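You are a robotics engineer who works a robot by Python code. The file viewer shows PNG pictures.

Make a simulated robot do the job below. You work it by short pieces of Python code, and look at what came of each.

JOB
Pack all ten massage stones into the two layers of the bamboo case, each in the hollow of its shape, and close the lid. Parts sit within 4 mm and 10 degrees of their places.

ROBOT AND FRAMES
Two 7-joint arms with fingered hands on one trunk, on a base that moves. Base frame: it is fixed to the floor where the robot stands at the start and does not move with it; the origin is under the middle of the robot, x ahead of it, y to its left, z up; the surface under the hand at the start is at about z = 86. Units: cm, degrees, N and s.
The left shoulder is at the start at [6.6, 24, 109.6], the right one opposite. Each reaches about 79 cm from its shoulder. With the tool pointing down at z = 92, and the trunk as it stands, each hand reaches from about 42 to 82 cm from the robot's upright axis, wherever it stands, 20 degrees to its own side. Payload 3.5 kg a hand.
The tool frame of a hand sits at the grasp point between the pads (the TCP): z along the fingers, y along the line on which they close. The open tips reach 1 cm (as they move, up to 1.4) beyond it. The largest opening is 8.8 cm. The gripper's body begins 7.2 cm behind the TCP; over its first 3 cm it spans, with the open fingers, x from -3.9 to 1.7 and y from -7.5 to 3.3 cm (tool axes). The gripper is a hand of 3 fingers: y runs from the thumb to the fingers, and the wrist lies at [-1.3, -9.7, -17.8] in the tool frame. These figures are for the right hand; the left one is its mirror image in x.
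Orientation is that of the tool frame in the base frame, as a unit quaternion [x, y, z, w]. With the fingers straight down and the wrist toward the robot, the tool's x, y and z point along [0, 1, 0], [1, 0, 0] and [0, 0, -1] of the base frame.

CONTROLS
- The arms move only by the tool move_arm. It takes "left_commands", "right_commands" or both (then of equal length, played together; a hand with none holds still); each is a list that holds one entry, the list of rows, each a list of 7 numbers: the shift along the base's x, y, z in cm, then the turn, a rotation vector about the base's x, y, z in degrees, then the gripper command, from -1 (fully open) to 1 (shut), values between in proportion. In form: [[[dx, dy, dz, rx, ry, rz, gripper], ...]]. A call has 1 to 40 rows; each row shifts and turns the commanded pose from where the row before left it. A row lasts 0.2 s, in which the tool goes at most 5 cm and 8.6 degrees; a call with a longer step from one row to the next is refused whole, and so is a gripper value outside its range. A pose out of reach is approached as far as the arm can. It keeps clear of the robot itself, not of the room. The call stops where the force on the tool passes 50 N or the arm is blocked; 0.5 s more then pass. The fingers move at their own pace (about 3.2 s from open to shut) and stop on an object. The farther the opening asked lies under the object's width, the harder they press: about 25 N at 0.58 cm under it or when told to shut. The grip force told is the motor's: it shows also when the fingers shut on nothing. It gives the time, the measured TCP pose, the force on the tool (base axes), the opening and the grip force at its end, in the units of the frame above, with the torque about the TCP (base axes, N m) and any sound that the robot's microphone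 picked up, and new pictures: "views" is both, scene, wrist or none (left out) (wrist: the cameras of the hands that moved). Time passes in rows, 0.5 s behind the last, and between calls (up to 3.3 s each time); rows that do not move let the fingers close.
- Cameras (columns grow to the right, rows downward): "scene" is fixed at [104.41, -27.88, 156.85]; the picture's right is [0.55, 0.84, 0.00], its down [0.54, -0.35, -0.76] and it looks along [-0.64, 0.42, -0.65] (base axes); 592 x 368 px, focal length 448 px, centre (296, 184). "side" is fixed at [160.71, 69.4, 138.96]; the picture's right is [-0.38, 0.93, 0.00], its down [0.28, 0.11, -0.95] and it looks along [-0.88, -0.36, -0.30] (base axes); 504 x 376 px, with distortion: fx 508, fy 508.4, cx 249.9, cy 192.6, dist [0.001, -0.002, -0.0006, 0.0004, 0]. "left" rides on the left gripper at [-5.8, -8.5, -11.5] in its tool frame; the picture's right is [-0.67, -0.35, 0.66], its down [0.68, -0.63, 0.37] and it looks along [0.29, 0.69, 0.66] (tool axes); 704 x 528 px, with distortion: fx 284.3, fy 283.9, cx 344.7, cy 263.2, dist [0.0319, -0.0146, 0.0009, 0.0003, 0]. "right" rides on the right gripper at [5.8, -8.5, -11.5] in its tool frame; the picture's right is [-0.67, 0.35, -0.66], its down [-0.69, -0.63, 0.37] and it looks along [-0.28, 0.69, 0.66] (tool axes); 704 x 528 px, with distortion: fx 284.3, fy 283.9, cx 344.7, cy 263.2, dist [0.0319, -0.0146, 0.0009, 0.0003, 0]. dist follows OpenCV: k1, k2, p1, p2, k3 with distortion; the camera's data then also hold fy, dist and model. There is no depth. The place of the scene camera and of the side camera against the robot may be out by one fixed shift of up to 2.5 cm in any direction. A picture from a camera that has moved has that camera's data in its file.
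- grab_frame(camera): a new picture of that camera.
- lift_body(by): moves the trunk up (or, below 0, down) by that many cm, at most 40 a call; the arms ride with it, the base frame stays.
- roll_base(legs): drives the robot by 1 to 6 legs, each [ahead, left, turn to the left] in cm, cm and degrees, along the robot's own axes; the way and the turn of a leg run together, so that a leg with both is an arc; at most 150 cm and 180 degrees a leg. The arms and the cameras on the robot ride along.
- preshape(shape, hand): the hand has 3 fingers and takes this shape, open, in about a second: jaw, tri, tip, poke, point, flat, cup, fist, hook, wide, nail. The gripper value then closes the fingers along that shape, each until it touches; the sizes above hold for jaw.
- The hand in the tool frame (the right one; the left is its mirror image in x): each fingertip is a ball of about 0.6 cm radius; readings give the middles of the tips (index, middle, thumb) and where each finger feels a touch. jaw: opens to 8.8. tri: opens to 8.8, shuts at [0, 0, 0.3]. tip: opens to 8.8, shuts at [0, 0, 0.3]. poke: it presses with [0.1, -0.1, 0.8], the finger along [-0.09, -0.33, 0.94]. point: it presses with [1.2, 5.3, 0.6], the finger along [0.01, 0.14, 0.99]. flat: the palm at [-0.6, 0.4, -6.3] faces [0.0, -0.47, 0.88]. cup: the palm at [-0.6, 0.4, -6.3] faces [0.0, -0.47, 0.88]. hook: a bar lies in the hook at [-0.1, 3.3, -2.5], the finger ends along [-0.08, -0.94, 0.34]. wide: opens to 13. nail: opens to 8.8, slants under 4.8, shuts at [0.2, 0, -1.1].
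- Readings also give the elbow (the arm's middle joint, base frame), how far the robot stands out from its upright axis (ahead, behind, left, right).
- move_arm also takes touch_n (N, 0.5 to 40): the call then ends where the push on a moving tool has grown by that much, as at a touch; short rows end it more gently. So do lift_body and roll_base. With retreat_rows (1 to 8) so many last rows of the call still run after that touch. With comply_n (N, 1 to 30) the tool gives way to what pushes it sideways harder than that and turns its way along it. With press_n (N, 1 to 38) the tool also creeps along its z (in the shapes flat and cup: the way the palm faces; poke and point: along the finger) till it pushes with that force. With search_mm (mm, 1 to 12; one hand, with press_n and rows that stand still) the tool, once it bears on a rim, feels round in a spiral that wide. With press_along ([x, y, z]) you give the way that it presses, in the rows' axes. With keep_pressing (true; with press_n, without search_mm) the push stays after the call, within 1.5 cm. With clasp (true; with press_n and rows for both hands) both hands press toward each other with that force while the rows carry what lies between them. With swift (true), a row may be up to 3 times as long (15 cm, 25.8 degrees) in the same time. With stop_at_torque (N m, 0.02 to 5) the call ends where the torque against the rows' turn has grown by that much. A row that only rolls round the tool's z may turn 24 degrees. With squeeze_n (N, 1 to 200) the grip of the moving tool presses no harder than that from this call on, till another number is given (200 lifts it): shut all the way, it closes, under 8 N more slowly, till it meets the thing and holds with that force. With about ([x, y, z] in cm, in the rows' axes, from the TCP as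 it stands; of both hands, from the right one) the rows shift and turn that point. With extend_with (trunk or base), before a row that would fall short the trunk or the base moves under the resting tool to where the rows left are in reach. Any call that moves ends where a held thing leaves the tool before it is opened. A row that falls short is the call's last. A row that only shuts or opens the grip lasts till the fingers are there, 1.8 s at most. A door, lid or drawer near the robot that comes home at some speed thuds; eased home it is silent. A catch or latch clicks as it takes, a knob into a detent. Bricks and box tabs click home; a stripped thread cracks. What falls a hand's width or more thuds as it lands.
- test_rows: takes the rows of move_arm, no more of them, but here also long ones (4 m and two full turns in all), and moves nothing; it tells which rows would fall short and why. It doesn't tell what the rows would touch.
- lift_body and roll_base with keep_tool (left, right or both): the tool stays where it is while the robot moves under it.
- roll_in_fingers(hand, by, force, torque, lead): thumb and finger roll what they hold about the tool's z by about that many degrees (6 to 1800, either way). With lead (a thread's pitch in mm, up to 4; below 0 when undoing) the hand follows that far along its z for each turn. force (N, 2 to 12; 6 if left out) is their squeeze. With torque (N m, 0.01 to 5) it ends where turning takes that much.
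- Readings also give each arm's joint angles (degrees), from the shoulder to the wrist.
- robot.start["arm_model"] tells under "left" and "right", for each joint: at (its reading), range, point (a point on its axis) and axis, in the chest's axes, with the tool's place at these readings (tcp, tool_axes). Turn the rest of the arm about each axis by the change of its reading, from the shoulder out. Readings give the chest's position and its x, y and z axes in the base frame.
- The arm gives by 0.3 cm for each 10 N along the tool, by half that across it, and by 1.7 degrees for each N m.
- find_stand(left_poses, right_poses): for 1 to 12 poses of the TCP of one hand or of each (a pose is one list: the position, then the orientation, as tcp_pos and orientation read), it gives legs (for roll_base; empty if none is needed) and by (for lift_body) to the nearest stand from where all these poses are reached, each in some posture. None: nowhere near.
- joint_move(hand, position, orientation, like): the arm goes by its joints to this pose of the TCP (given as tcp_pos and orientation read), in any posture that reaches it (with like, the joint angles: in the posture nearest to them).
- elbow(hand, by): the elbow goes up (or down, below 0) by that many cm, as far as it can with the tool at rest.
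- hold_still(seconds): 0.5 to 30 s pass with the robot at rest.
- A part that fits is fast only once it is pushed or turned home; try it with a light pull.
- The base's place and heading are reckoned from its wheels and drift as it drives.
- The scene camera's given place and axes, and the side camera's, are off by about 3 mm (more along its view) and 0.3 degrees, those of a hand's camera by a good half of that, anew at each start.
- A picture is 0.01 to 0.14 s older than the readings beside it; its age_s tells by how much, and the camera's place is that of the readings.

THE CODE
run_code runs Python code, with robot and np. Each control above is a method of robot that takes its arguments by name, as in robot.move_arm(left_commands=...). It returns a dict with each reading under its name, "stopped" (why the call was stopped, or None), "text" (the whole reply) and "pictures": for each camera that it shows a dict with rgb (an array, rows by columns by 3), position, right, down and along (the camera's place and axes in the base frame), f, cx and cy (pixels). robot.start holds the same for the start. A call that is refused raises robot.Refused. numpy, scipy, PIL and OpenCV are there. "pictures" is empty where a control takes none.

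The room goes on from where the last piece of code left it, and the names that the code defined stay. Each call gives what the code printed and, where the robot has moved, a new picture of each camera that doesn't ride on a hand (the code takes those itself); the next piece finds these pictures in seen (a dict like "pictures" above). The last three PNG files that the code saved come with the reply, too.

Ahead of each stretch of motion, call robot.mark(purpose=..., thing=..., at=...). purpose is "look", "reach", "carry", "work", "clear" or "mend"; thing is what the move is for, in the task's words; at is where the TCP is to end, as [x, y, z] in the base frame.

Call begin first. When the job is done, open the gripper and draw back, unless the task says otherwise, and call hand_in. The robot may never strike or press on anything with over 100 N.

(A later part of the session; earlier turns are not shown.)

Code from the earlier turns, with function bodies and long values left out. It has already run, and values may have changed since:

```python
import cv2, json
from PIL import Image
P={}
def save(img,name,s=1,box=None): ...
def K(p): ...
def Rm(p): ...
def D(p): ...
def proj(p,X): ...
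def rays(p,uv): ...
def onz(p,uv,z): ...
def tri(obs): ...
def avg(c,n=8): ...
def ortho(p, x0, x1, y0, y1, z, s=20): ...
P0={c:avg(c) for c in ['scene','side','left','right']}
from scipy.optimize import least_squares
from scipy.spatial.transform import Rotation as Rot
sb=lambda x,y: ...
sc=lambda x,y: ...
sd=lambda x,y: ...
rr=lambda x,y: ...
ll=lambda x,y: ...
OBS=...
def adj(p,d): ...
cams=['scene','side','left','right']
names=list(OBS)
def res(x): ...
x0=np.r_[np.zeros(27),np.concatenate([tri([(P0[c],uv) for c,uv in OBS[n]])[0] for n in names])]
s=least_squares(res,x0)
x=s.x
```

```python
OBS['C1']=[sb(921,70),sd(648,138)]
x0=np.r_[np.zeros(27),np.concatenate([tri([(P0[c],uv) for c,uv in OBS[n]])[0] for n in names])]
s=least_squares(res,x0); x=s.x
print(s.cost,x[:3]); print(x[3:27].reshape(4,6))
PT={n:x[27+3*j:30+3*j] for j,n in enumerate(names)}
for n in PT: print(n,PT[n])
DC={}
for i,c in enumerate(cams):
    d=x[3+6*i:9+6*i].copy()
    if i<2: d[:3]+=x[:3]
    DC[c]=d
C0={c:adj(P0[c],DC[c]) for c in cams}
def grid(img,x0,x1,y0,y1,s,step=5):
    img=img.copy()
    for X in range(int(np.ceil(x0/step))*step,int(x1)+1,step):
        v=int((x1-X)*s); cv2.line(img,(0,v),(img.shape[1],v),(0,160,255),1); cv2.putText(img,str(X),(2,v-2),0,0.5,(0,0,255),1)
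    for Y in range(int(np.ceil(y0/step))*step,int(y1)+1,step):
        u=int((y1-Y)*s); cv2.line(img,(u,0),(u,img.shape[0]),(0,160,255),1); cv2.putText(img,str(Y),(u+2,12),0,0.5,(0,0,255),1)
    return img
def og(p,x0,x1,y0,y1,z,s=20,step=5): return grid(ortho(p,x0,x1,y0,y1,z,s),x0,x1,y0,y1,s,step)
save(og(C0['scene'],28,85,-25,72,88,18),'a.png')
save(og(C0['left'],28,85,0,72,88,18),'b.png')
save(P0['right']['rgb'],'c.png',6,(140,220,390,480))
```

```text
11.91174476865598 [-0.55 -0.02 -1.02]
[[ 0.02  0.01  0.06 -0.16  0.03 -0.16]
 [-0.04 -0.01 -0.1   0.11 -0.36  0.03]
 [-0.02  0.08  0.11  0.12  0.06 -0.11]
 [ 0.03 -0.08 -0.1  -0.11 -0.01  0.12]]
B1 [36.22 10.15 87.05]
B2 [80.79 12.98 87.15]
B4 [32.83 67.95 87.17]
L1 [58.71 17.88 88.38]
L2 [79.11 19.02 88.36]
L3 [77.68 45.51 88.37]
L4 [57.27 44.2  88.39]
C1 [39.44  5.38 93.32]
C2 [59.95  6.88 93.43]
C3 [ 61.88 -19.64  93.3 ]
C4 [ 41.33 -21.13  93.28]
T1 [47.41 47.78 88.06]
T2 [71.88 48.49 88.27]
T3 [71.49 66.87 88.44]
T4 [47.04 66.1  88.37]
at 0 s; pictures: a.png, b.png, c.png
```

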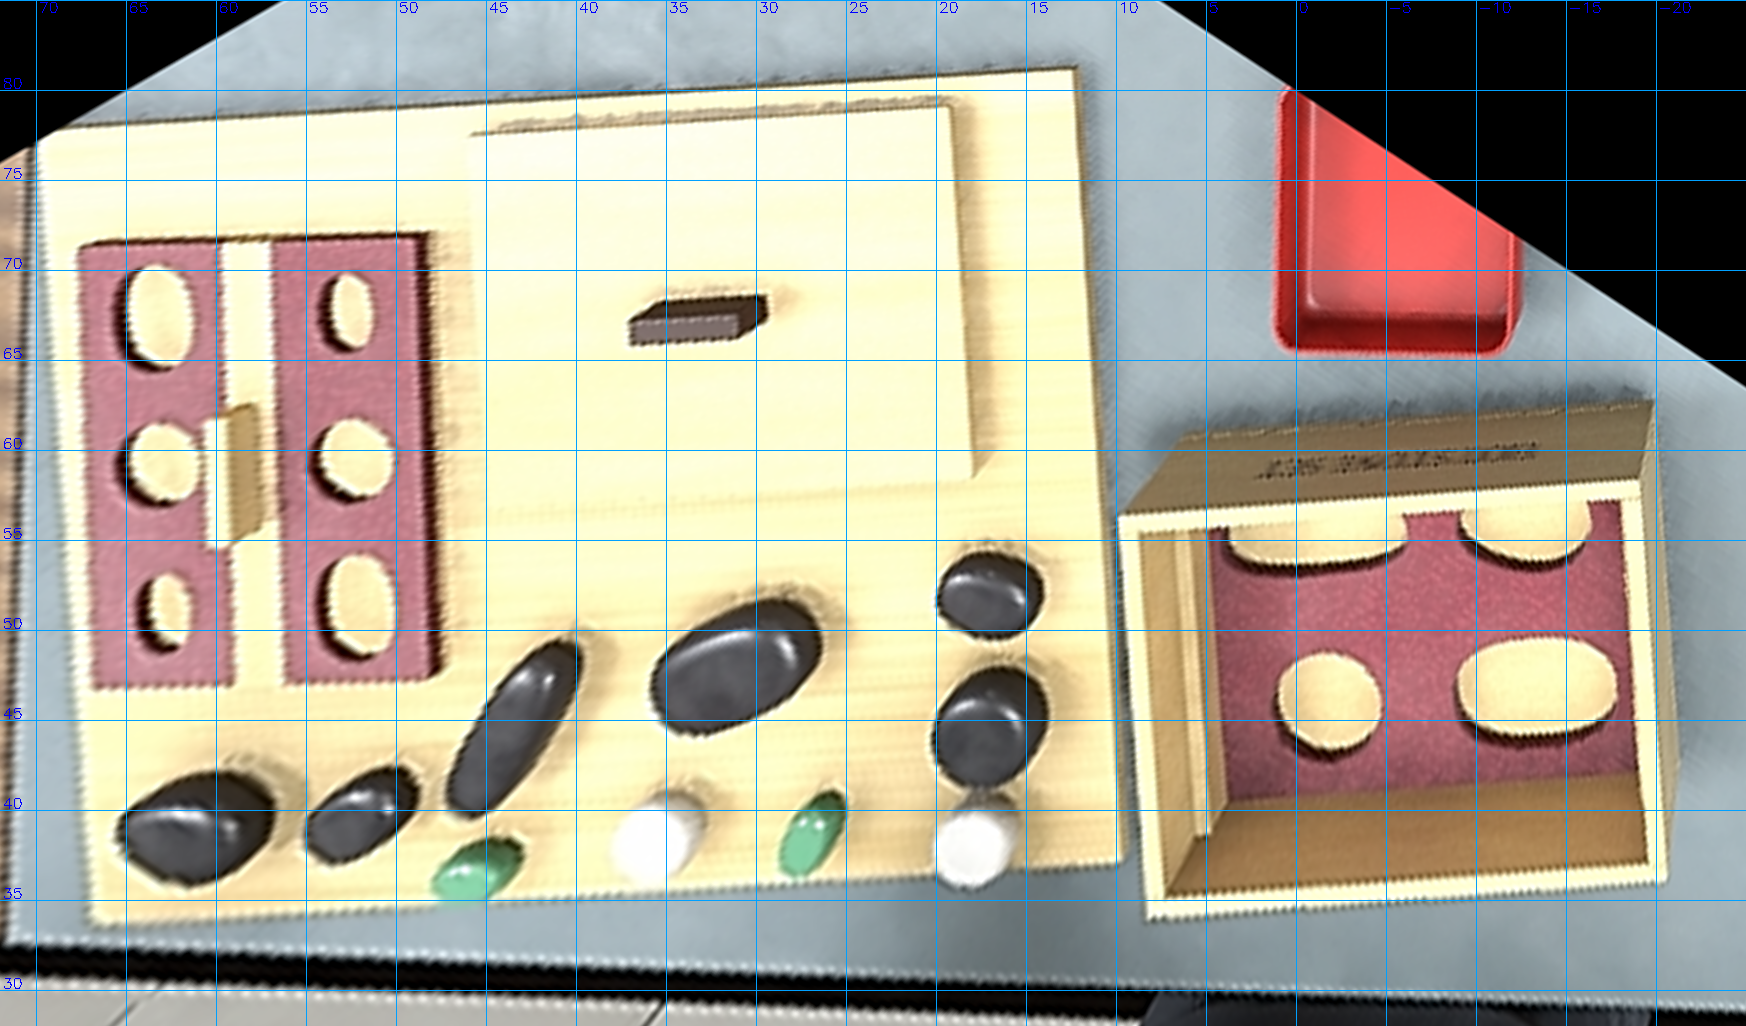

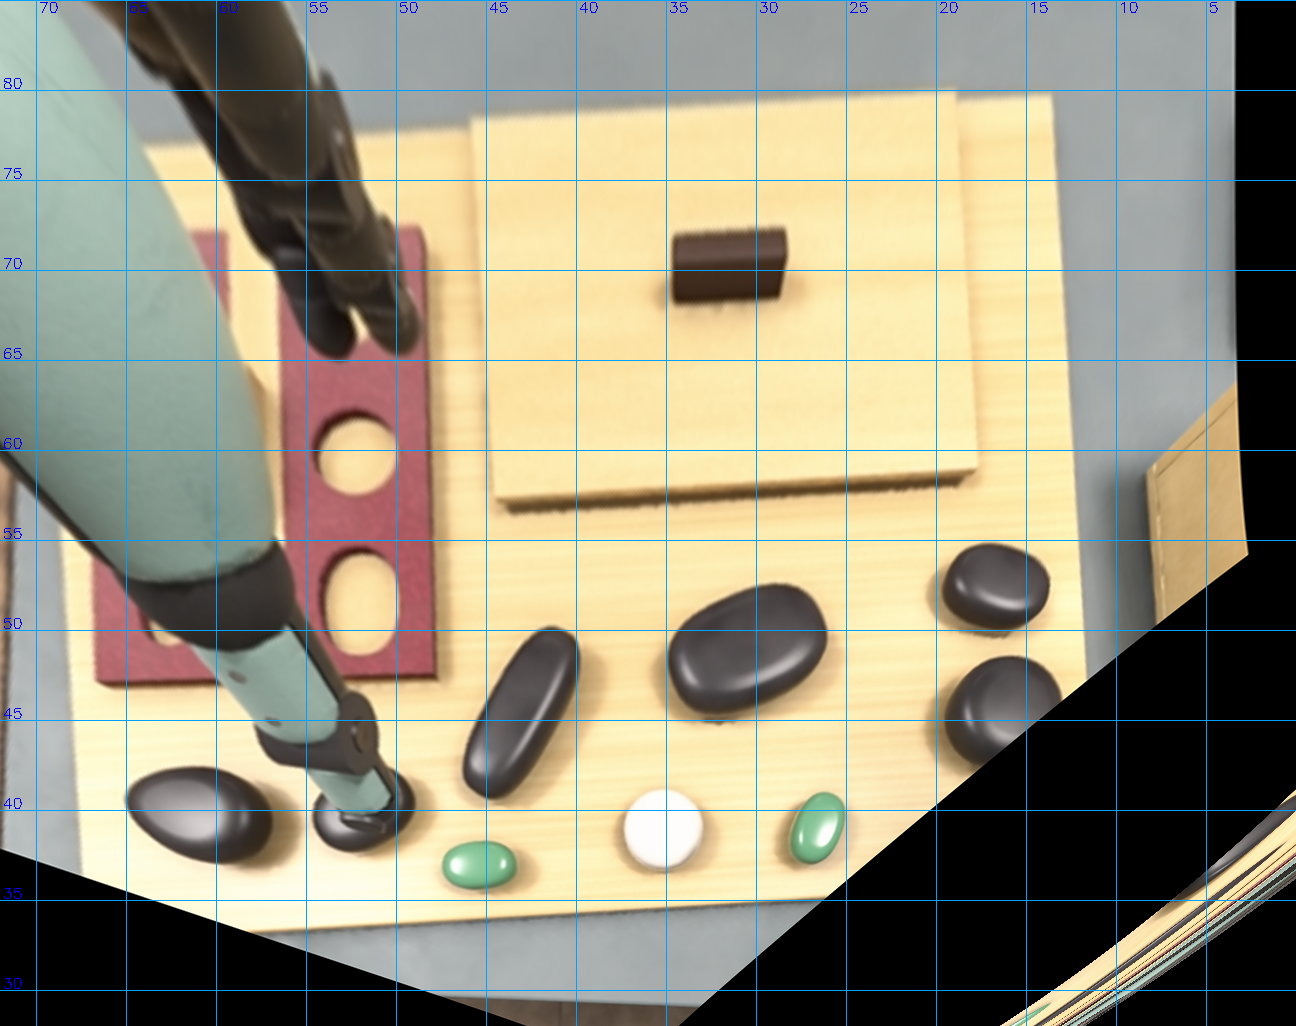

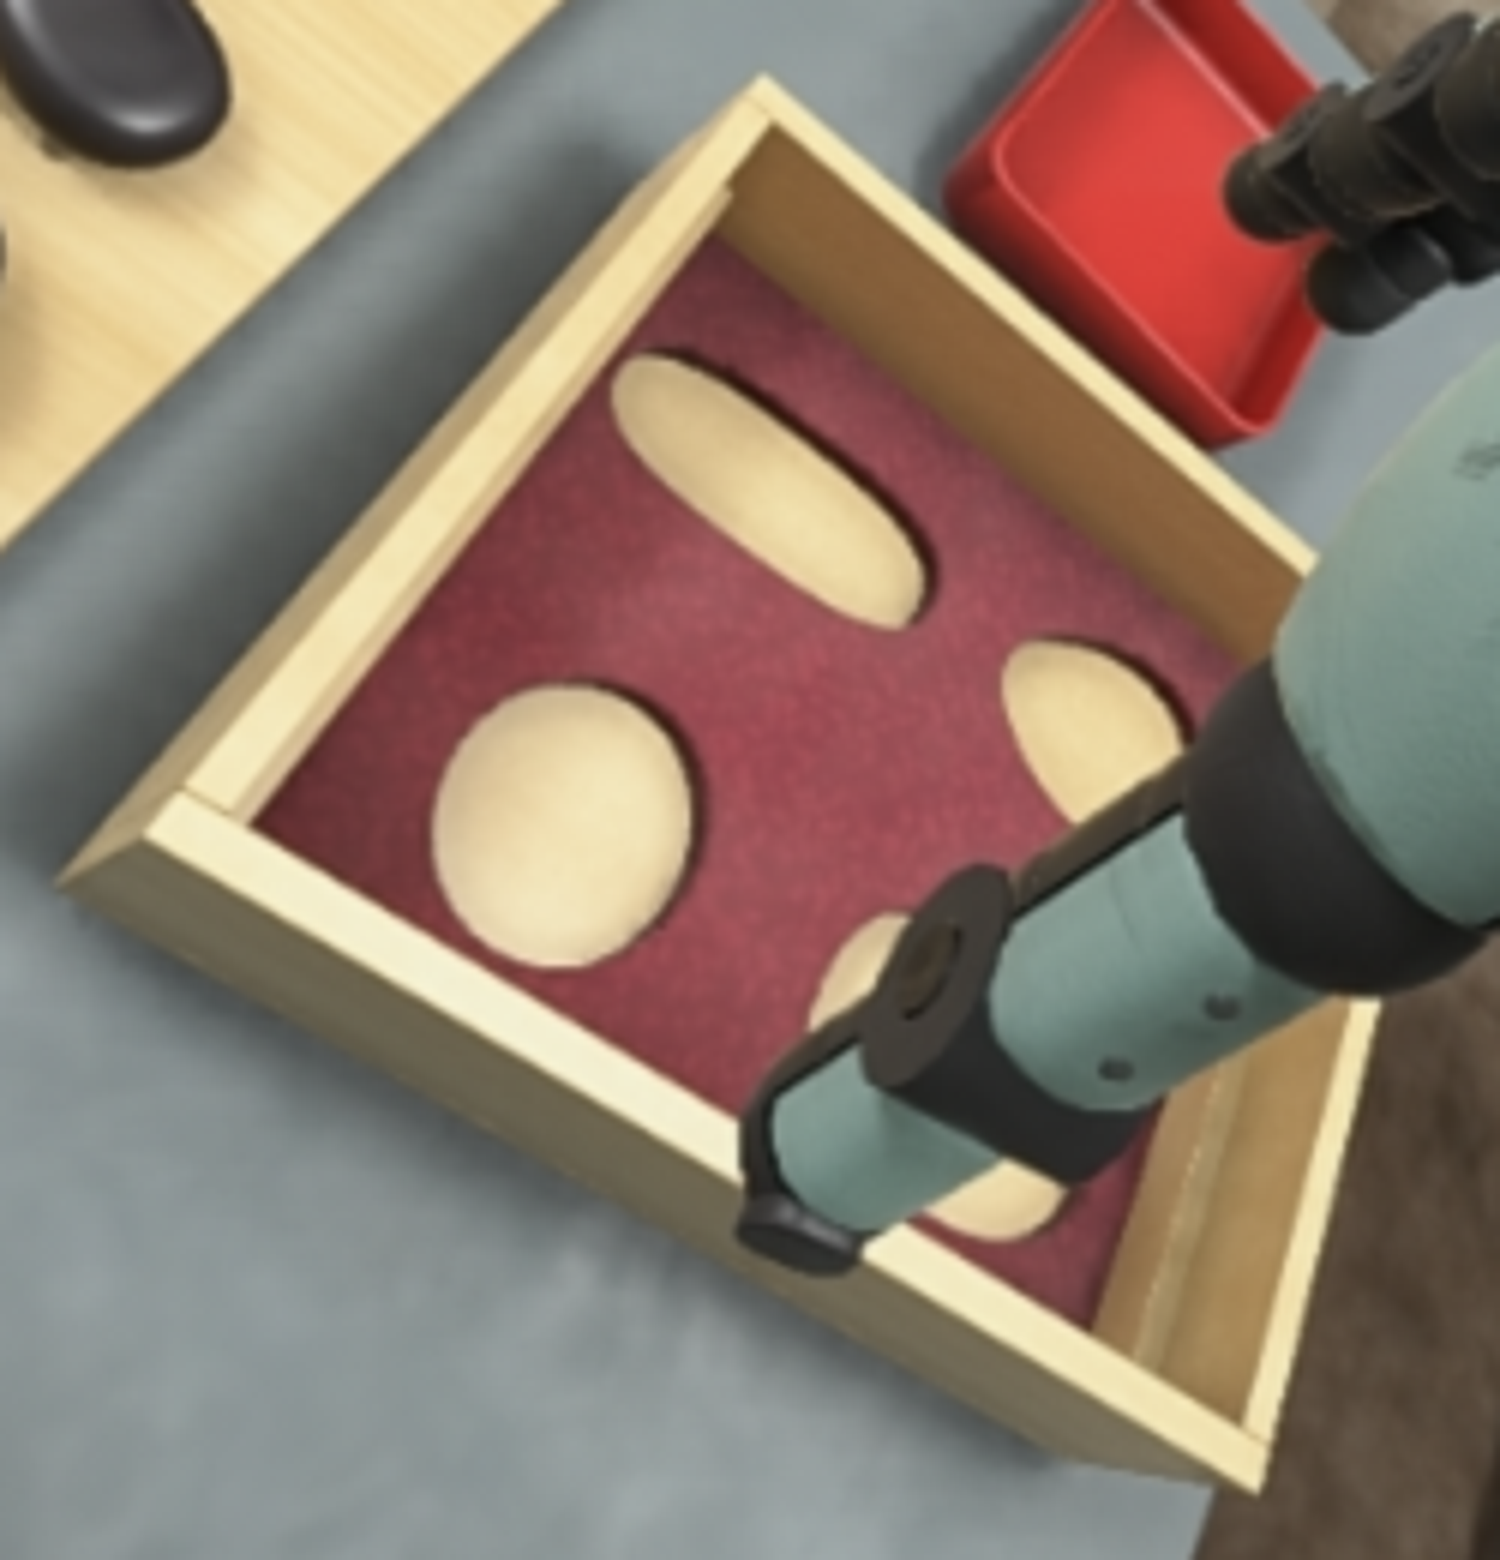

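```python
src=r'''
import numpy as np, cv2
from scipy.spatial import ConvexHull
from scipy.ndimage import map_coordinates, gaussian_filter1d
from scipy.spatial.transform import Rotation as Rot
PAR={}; PRI={}   # name -> value ; name -> (mean, sigma)
def setp(n,v,s): PAR[n]=float(v); PRI[n]=(float(v),float(s))
class Rec(dict):
    def __init__(s,d): s.d=d; s.used=set()
    def __getitem__(s,k): s.used.add(k); return s.d[k]
def spw(v,e): return np.sign(v)*np.abs(v)**e
def outline(t,a,b,n,e):
    u=spw(np.cos(t),2/n); v=spw(np.sin(t),2/n)
    return a*u, b*v*(1-e*u)
def place(Q,f,L):
    c,s=np.cos(np.radians(Q[f+'.th'])),np.sin(np.radians(Q[f+'.th']))
    return np.c_[Q[f+'.x']+c*L[:,0]-s*L[:,1],Q[f+'.y']+s*L[:,0]+c*L[:,1],L[:,2]]
def stone_local(Q,k,T):
    x,y=outline(T[:,0],Q[k+'.a'],Q[k+'.b'] if k+'.b' in PAR else Q[k+'.a'],Q[k+'.n'],Q[k+'.e'])
    m=Q['st.m']; s=np.abs(np.cos(T[:,1]))**(2/m)
    return np.c_[x*s,y*s,Q[k+'.h']*spw(np.sin(T[:,1]),2/Q['st.m2'])]
VIEW={}
def cam_of(Q,v):
    V=VIEW[v]; p=V['p']; c=V['cam']
    d=np.array([Q['%s.d%d'%(c,i)] for i in range(6)])
    R0=Rm(p)
    pos=p['position']+d[:3]@R0; rv=d[3:]@R0
    if c in('scene','side'): pos=pos+np.array([Q['sh.%d'%i] for i in range(3)])
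    else:
        e=np.array([Q['%s.e%d'%(v,i)] for i in range(6)])
        pos=pos+e[:3]+np.cross(np.radians(e[3:]),pos-V['tcp']); rv=rv+e[3:]
    R=Rot.from_rotvec(np.radians(rv)).apply(R0)
    q=dict(p); q['position']=pos; q['right'],q['down'],q['along']=R
    return q
def add_view(v,cam,p,st=None,se=(0.04,0.08)):
    VIEW[v]={'p':p,'cam':cam}
    if cam in('left','right'):
        VIEW[v]['tcp']=np.array(st[cam+'_tcp_pos']); VIEW[v]['R']=Rot.from_quat(st[cam+'_orientation']); VIEW[v]['st']={k:x for k,x in st.items() if k!='pictures'}
        for i in range(6): setp('%s.e%d'%(v,i),0,se[0] if i<3 else se[1])
TG=np.array([(t,f) for t in np.linspace(0,2*np.pi,180,endpoint=False) for f in np.linspace(-1.5,1.5,61)])
FEAT={}  # key -> dict(view, fn(Q,T), kind, T, chan, bias, mask)
def chan_img(img,ch):
    img=np.asarray(img,float); R,G,B=img[...,0],img[...,1],img[...,2]
    if ch=='dark': return 0.3*R+0.59*G+0.11*B
    if ch=='green': return R-0.6*G
    if ch=='white': return R-B
    if ch=='light': return -(0.3*R+0.59*G+0.11*B)
    if ch=='rb': return R-B
    if ch=='rg': return R-G
def search(key,rng=3.0):
    F=FEAT[key]; p=cam_of(PAR,F['view']); img=p['rgb']
    if F['kind']=='sil':
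        uv=proj(p,F['fn'](PAR,TG)); H=ConvexHull(uv).vertices; h=uv[H]
        tg=np.roll(h,-2,0)-np.roll(h,2,0)
        L=np.r_[0,np.cumsum(np.linalg.norm(np.diff(h,axis=0),axis=1))]
        idx=np.unique(np.searchsorted(L,np.arange(0,L[-1],2.0)))
        T=TG[H[idx]]; uv=h[idx]; tg=tg[idx]; N=np.c_[tg[:,1],-tg[:,0]]
    else:
        T=F['T']; uv=proj(p,F['fn'](PAR,T)); tg=np.gradient(uv,axis=0); N=np.c_[tg[:,1],-tg[:,0]]
        if F['kind']=='loop' and np.sum((uv-uv.mean(0))*N)<0: N=-N
        L=np.r_[0,np.cumsum(np.linalg.norm(np.diff(uv,axis=0),axis=1))]
        idx=np.unique(np.searchsorted(L,np.arange(0,min(L[-1],5000),2.0))); T=T[idx];uv=uv[idx];N=N[idx]
    N=N/np.linalg.norm(N,axis=1,keepdims=True)
    ok=(uv[:,0]>4)&(uv[:,1]>4)&(uv[:,0]<img.shape[1]-5)&(uv[:,1]<img.shape[0]-5)
    if F.get('vis'): ok&=F['vis'](p,T,F['fn'](PAR,T),uv,N)
    M=VIEW[F['view']].get('mask')
    if M is not None: ok&=~M[np.clip(uv[:,1].round().astype(int),0,M.shape[0]-1),np.clip(uv[:,0].round().astype(int),0,M.shape[1]-1)]
    T,uv,N=T[ok],uv[ok],N[ok]
    if len(T)==0: F['m']=None; return
    s=np.arange(-rng-1.5,rng+1.51,0.1)
    pts=uv[:,None,:]+N[:,None,:]*s[None,:,None]
    cache=VIEW[F['view']].setdefault('cache',{})
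    if F['chan'] not in cache:
        from scipy.ndimage import spline_filter
        cache[F['chan']]=spline_filter(chan_img(img,F['chan']))
    pr=map_coordinates(cache[F['chan']],[pts[...,1],pts[...,0]],order=3,prefilter=False,mode='mirror')
    g0=gaussian_filter1d(pr,5,axis=1,order=1,mode='nearest')*10
    g=np.abs(g0) if F.get('abs') else g0
    g=g[:,15:-15]; ss=s[15:-15]; j=g.argmax(1); gm=g.max(1)
    ok=(j>0)&(j<len(ss)-1)&(gm>F.get('gmin',6))
    sg=np.sign(g0[:,15:-15][np.arange(len(j)),j])
    F['m']=(T[ok],(uv+N*ss[j][:,None])[ok],N[ok],sg[ok]) if ok.sum()>1 else None
def fres(Q,F):
    T,m,N,sg=F['m']; p=cam_of(Q,F['view'])
    r=np.sum((proj(p,F['fn'](Q,T))-m)*N,axis=1)
    if F['chan'] in('dark','light'): r=r+Q[VIEW[F['view']]['cam']+'.bias']*sg*(1 if F['chan']=='dark' else -1)
    return r
COV={}
def solve(keys,free=None,it=3,sig=0.35):
    keys=[k for k in keys if FEAT[k].get('m') is not None]; used={}
    for k in keys:
        Q=Rec(PAR); fres(Q,FEAT[k]); used[k]=[n for n in Q.used if PRI[n][1]>0 and (free is None or free(n))]
    nm=sorted(set(sum(used.values(),[]))); ix={n:i for i,n in enumerate(nm)}
    for _ in range(it):
        A=np.diag([1/PRI[n][1]**2 for n in nm]); b=np.array([(PRI[n][0]-PAR[n])/PRI[n][1]**2 for n in nm]); rs=[]
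        for k in keys:
            F=FEAT[k]; r=fres(PAR,F); rs.append(r); F['rms']=float(np.sqrt(np.mean(r**2))); F['med']=float(np.median(np.abs(r)))
            if not used[k]: continue
            J=[]
            for n in used[k]:
                v=PAR[n]; PAR[n]=v+1e-3; J.append((fres(PAR,F)-r)/1e-3); PAR[n]=v
            J=np.array(J).T; w=F.get('w',1)/(sig**2)/(1+(r/0.5)**2)*min(1,25/len(r))
            I=[ix[n] for n in used[k]]; A[np.ix_(I,I)]+=J.T@(J*w[:,None]); b[I]-=J.T@(w*r)
        dx=np.linalg.solve(A,b)
        for n in nm: PAR[n]+=dx[ix[n]]
    sd=np.sqrt(np.diag(np.linalg.inv(A)))
    for n in nm: COV[n]=sd[ix[n]]
    return float(np.median(np.abs(np.concatenate(rs))))
def fit(keys,free=None,rngs=(4,3,2,1.5)):
    for g in rngs:
        for k in keys: search(k,g)
        r=solve(keys,free)
    return r
def show(v,name,s=4,box=None,keys=None):
    p=cam_of(PAR,v); img=np.clip(p['rgb'],0,255).astype(np.uint8)
    if box is None: box=(0,0,img.shape[1],img.shape[0])
    im=cv2.resize(img[box[1]:box[3],box[0]:box[2]],None,fx=s,fy=s,interpolation=cv2.INTER_CUBIC)
    f=lambda q:tuple(int(round(z)) for z in (q-np.array(box[:2])+.5)*s-.5)
    for k,F in FEAT.items():
        if F['view']!=v or F.get('m') is None or (keys and k not in keys): continue
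        T,m,N,_=F['m']
        for a,b in zip(proj(p,F['fn'](PAR,T)),m):
            cv2.circle(im,f(b),2,(255,0,0),-1); cv2.circle(im,f(a),1,(0,120,255),-1)
    save(im,name)
def pp(*pre):
    for q in pre: print(q,' '.join('%s=%.2f(%.2f)'%(n[len(q)+1:],PAR[n],COV.get(n,0)) for n in PAR if n.startswith(q+'.')))
'''
exec(src)
for i in range(3): setp('sh.%d'%i,0,1.5); PAR['sh.%d'%i]=x[i]
for j,c in enumerate(cams):
    d=x[3+6*j:9+6*j]; R0=Rm(P0[c]); dd=np.r_[R0@d[:3],R0@d[3:]]
    for i in range(6):
        setp('%s.d%d'%(c,i),0,(0.3 if j<2 else 0.17)*(1.5 if i==2 else 1)); PAR['%s.d%d'%(c,i)]=dd[i]
    setp(c+'.bias',0,0.3)
    add_view(c+'0',c,P0[c],robot.start)
setp('board.z',87.1,1); setp('st.m',2.6,1); setp('st.m2',2.6,1)
SH={'big':(4.3,2.8,1.2,2.5,0),'long':(4.9,1.9,1.1,2.5,0),'egg':(3.6,2.5,1.1,2,0.15),'round':(2.8,None,1.1,2,0),'oval':(2.7,2.0,0.9,2.2,0),'white':(2.1,None,0.85,2,0),'green':(2,1.3,0.75,2.1,0)}
for k,(a,b,h,n,e) in SH.items():
    setp(k+'.a',a,1); setp(k+'.h',h,0.5); setp(k+'.n',n,0.5 if b else 0); setp(k+'.e',e,0.2 if b else 0)
    if b: setp(k+'.b',b,1)
ST={'sBig':('big',48.4,30.8,112),'sLong':('long',45,43.2,151),'sEgg':('egg',39.5,60.6,82),'sRound':('round',44.8,16.7,0),'sOvA':('oval',52.1,16.9,70),'sOvB':('oval',39.9,51.7,118),'sWhA':('white',38.5,17.6,0),'sWhB':('white',38.8,35.2,0),'sGrA':('green',38.9,26.7,160),'sGrB':('green',36.9,45.4,92)}
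def stone_fn(n,k):
    def fn(Q,T):
        L=stone_local(Q,k,T); L[:,2]+=Q['board.z']+Q[k+'.h']; return place(Q,n,L)
    return fn
for n,(k,X,Y,th) in ST.items():
    setp(n+'.x',X,3);setp(n+'.y',Y,3);setp(n+'.th',th,30 if SH[k][1] else 0)
    vs=['scene0','side0']
    if n not in('sWhA',): vs.append('left0')
    if n in('sWhA','sRound','sOvA','sBig'): vs.append('right0')
    for v in vs: FEAT[(v,n)]=dict(view=v,fn=stone_fn(n,k),kind='sil',chan={'white':'white','green':'green'}.get(k,'dark'),w=0.4 if k=='white' or v=='side0' else 1)
def polymask(polys,s=2,d=3):
    M=np.zeros((528,704),np.uint8)
    for q in polys: cv2.fillPoly(M,[(np.array(q)/s).astype(np.int32)],1)
    return cv2.dilate(M,np.ones((2*d+1,2*d+1),np.uint8))>0
VIEW['left0']['mask']=polymask([[(0,510),(160,580),(380,450),(500,420),(620,462),(685,505),(680,530),(650,560),(620,555),(545,520),(610,590),(670,680),(780,750),(830,800),(845,850),(810,875),(760,835),(720,840),(640,780),(590,765),(440,695),(280,910),(240,1056),(0,1056)]])
VIEW['right0']['mask']=polymask([[(1408,470),(1240,560),(1020,432),(870,402),(760,445),(688,495),(690,518),(720,550),(745,550),(790,520),(830,515),(760,570),(705,655),(680,695),(590,735),(530,805),(525,860),(560,868),(640,830),(720,775),(920,680),(1115,900),(1140,1056),(1408,1056)]])
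ks=list(FEAT)
print(fit(ks,lambda n:n.split('.')[0] in list(ST)+list(SH)+['st','board']))
pp('board','st',*SH,*ST)
show('left0','a.png',4,(310,80,704,510)); show('scene0','b.png',8,(285,110,465,240)); show('side0','c.png',7,(195,200,430,255))
```

```text
0.11746683255768402
board z=87.23(0.04)
st m=3.49(0.71) m2=3.71(0.27)
big a=4.32(0.02) h=1.34(0.05) n=2.53(0.05) e=0.02(0.01) b=2.82(0.02)
long a=4.96(0.02) h=1.32(0.05) n=2.74(0.08) e=-0.01(0.01) b=1.76(0.02)
egg a=3.56(0.03) h=1.33(0.05) n=1.95(0.05) e=0.22(0.02) b=2.47(0.02)
round a=2.88(0.01) h=1.29(0.05) n=2.00(0.00) e=0.00(0.00)
oval a=2.76(0.01) h=1.00(0.04) n=2.33(0.05) e=-0.00(0.01) b=1.95(0.01)
white a=2.13(0.01) h=1.02(0.06) n=2.00(0.00) e=0.00(0.00)
green a=1.95(0.01) h=0.99(0.04) n=2.40(0.06) e=0.00(0.01) b=1.25(0.01)
sBig x=48.50(0.01) y=30.61(0.01) th=111.12(0.33)
sLong x=45.05(0.02) y=42.82(0.01) th=150.83(0.20)
sEgg x=39.64(0.01) y=60.39(0.03) th=77.74(0.60)
sRound x=45.08(0.01) y=16.62(0.01) th=0.00(0.00)
sOvA x=52.16(0.01) y=16.83(0.01) th=73.11(0.63)
sOvB x=39.95(0.01) y=51.61(0.01) th=121.34(0.92)
sWhA x=38.58(0.02) y=17.53(0.02) th=0.00(0.00)
sWhB x=38.80(0.02) y=35.14(0.01) th=0.00(0.00)
sGrA x=38.91(0.01) y=26.65(0.01) th=160.16(0.57)
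sGrB x=36.87(0.01) y=45.25(0.01) th=96.88(0.69)
at 0 s; pictures: a.png, b.png, c.png
```

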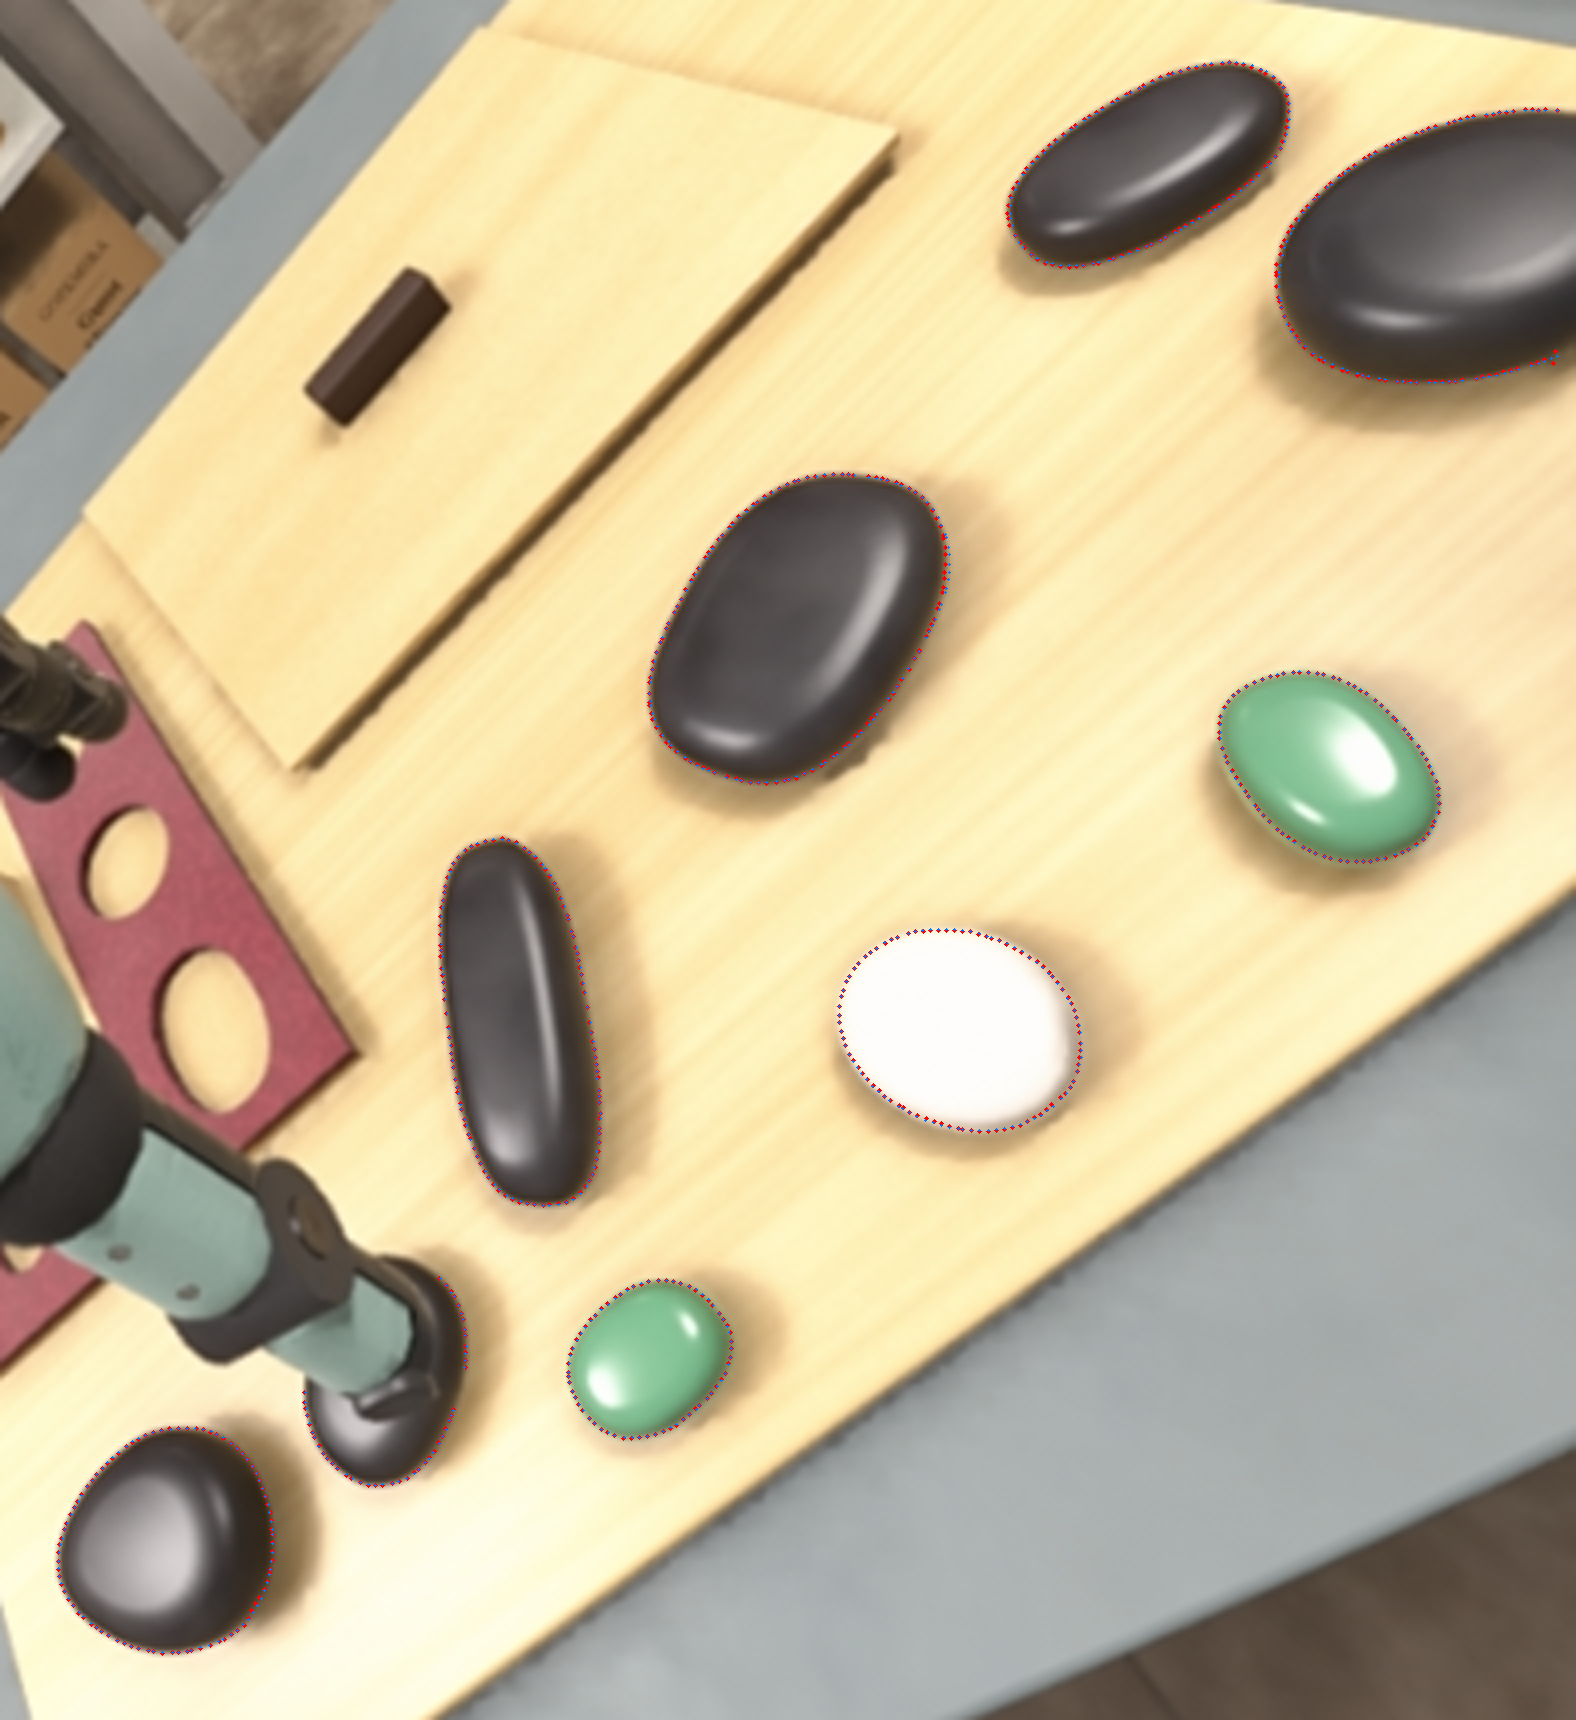

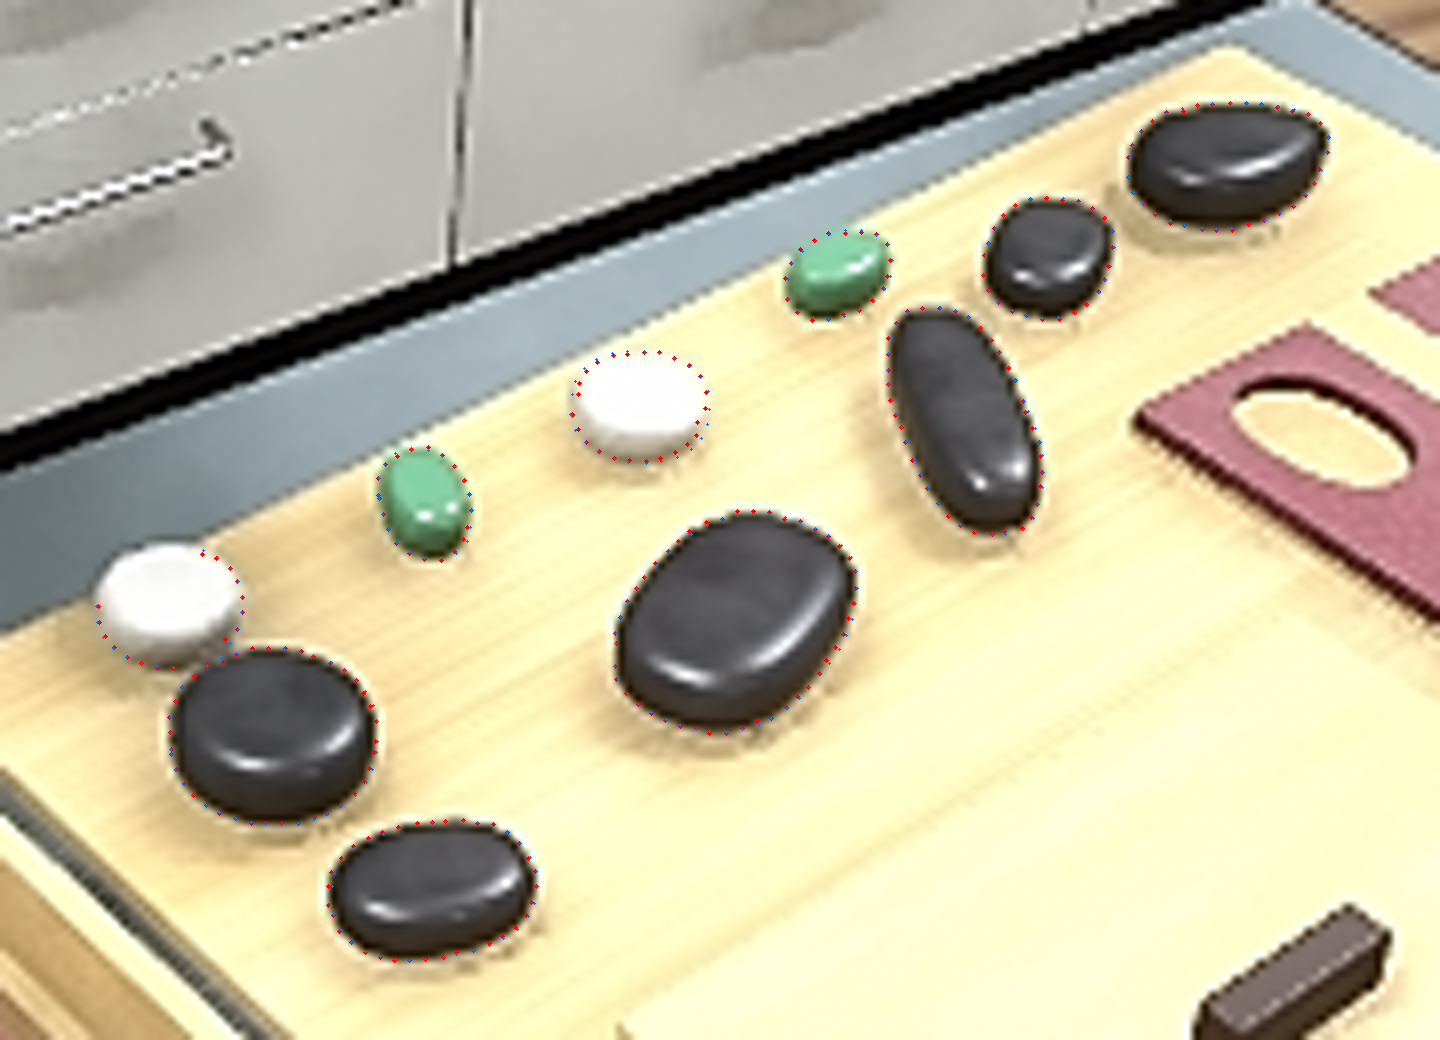

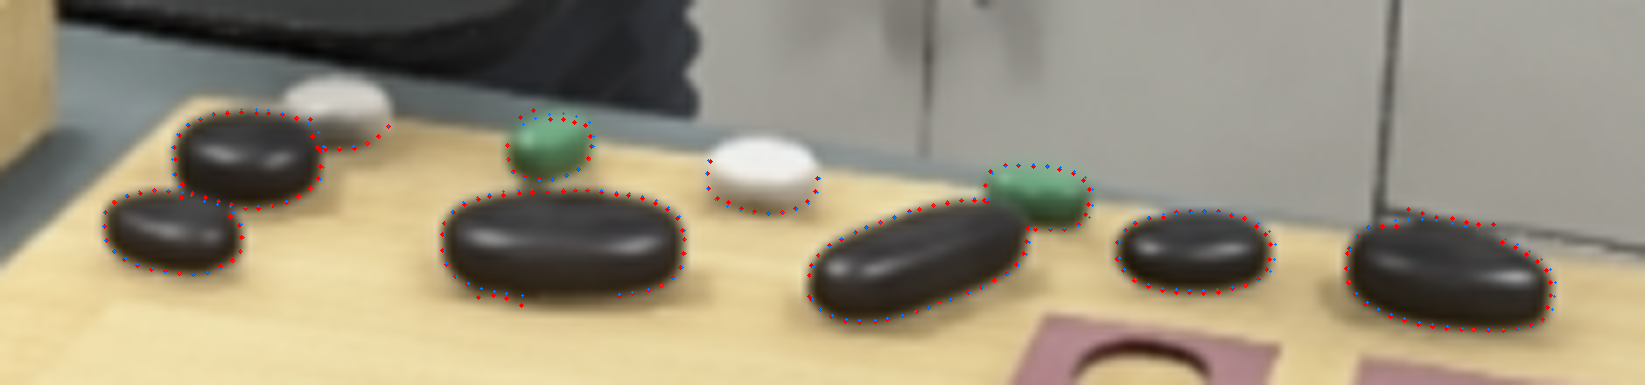

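```python
src2=r'''
TL=np.linspace(0.06,0.94,200)[:,None]; TC=np.linspace(0,2*np.pi,240,endpoint=False)[:,None]
def edge_fn(fr,hx,hy,z,side):
    def fn(Q,T):
        t=2*T[:,0]-1; a=hx(Q) if callable(hx) else Q[hx]; b=hy(Q) if callable(hy) else Q[hy]; o=np.ones_like(t)
        x,y={'+x':(a*o,b*t),'-x':(-a*o,b*t),'+y':(a*t,b*o),'-y':(a*t,-b*o)}[side]
        return place(Q,fr,np.c_[x,y,o*(z(Q) if callable(z) else Q[z])])
    return fn
def to_local(fr,X):
    c,s=np.cos(np.radians(PAR[fr+'.th'])),np.sin(np.radians(PAR[fr+'.th'])); X=np.atleast_2d(X); d=X[:,:2]-[PAR[fr+'.x'],PAR[fr+'.y']]
    return np.c_[c*d[:,0]+s*d[:,1],-s*d[:,0]+c*d[:,1]]
def in_case_vis(p,X,mg=0.35):
    t=(PAR['case.top']-X[:,2])/(p['position'][2]-X[:,2]); L=to_local('case',X+(p['position']-X)*t[:,None])
    return (np.abs(L[:,0])<PAR['case.ix']-mg)&(np.abs(L[:,1])<PAR['case.iy']-mg)
def hol_fn(h,fr,top):
    k=HOL[h][0]; lay=HOL[h][1]
    def fn(Q,T):
        c=Q[lay+'.clr']; x,y=outline(T[:,0],Q[k+'.a']+c,(Q[k+'.b'] if k+'.b' in PAR else Q[k+'.a'])+c,Q[k+'.n'],Q[h+'.e'] if h+'.e' in PAR else 0)
        z=Q[fr+'.foam']-(0 if top else Q[lay+'.dep'])
        return place(Q,fr,place(Q,h,np.c_[x,y,np.ones(len(x))*z]))
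    return fn
def add_hol(v,h,fr,incase=True,w=1):
    ks=[]
    for top in (0,1):
        def vis(p,T,X,uv,N,top=top):
            up=proj(p,X+[0,0,PAR[HOL[h][1]+'.dep']])-uv; d=np.sum(up*N,1); u=np.linalg.norm(up,axis=1)
            ok=(d<-0.25*u) if top else (d>0.25*u)
            return ok&in_case_vis(p,X) if incase else ok
        FEAT[(v,h,top)]=dict(view=v,fn=hol_fn(h,fr,top),kind='loop',T=TC,chan='light',vis=vis,w=w); ks.append((v,h,top))
    return ks
def add_edge(v,name,fr,hx,hy,z,sides,chan='dark',w=0.5,gmin=4):
    ks=[]
    for sd_ in sides:
        FEAT[(v,name,sd_)]=dict(view=v,fn=edge_fn(fr,hx,hy,z,sd_),kind='line',T=TL,chan=chan,abs=True,w=w,gmin=gmin); ks.append((v,name,sd_))
    return ks
'''
exec(src2)
for n,v,s_ in [('x',50.65,2),('y',-7.12,2),('th',4.15,3),('top',93.35,1),('ox',10.3,.5),('oy',13.3,.5),('ix',9.5,.5),('iy',12.5,.5),('foam',87.8,1),('dep',0.7,.4),('clr',0.15,.2)]: setp('case.'+n,v,s_)
for n,v,s_ in [('x',59.45,2),('y',57.3,2),('th',91.7,3),('foam',88.3,1)]: setp('tray0.'+n,v,s_)
for n,v,s_ in [('hx',9.2,.5),('hy',12.25,.5),('dep',0.6,.4),('clr',0.15,.2)]: setp('tray.'+n,v,s_)
for n,v,s_ in [('x',68.2,2),('y',31.65,2),('th',3.2,3),('top',88.4,1)]: setp('lid0.'+n,v,s_)
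setp('lid.hx',10.25,.5);setp('lid.hy',13.25,.5)
save(og(cam_of(PAR,'right0'),36,64,-24,10,87.5,40,2),'a.png')
save(og(cam_of(PAR,'scene0'),36,64,-24,10,87.5,40,2),'b.png')
```

```text
at 0 s; pictures: a.png, b.png
```

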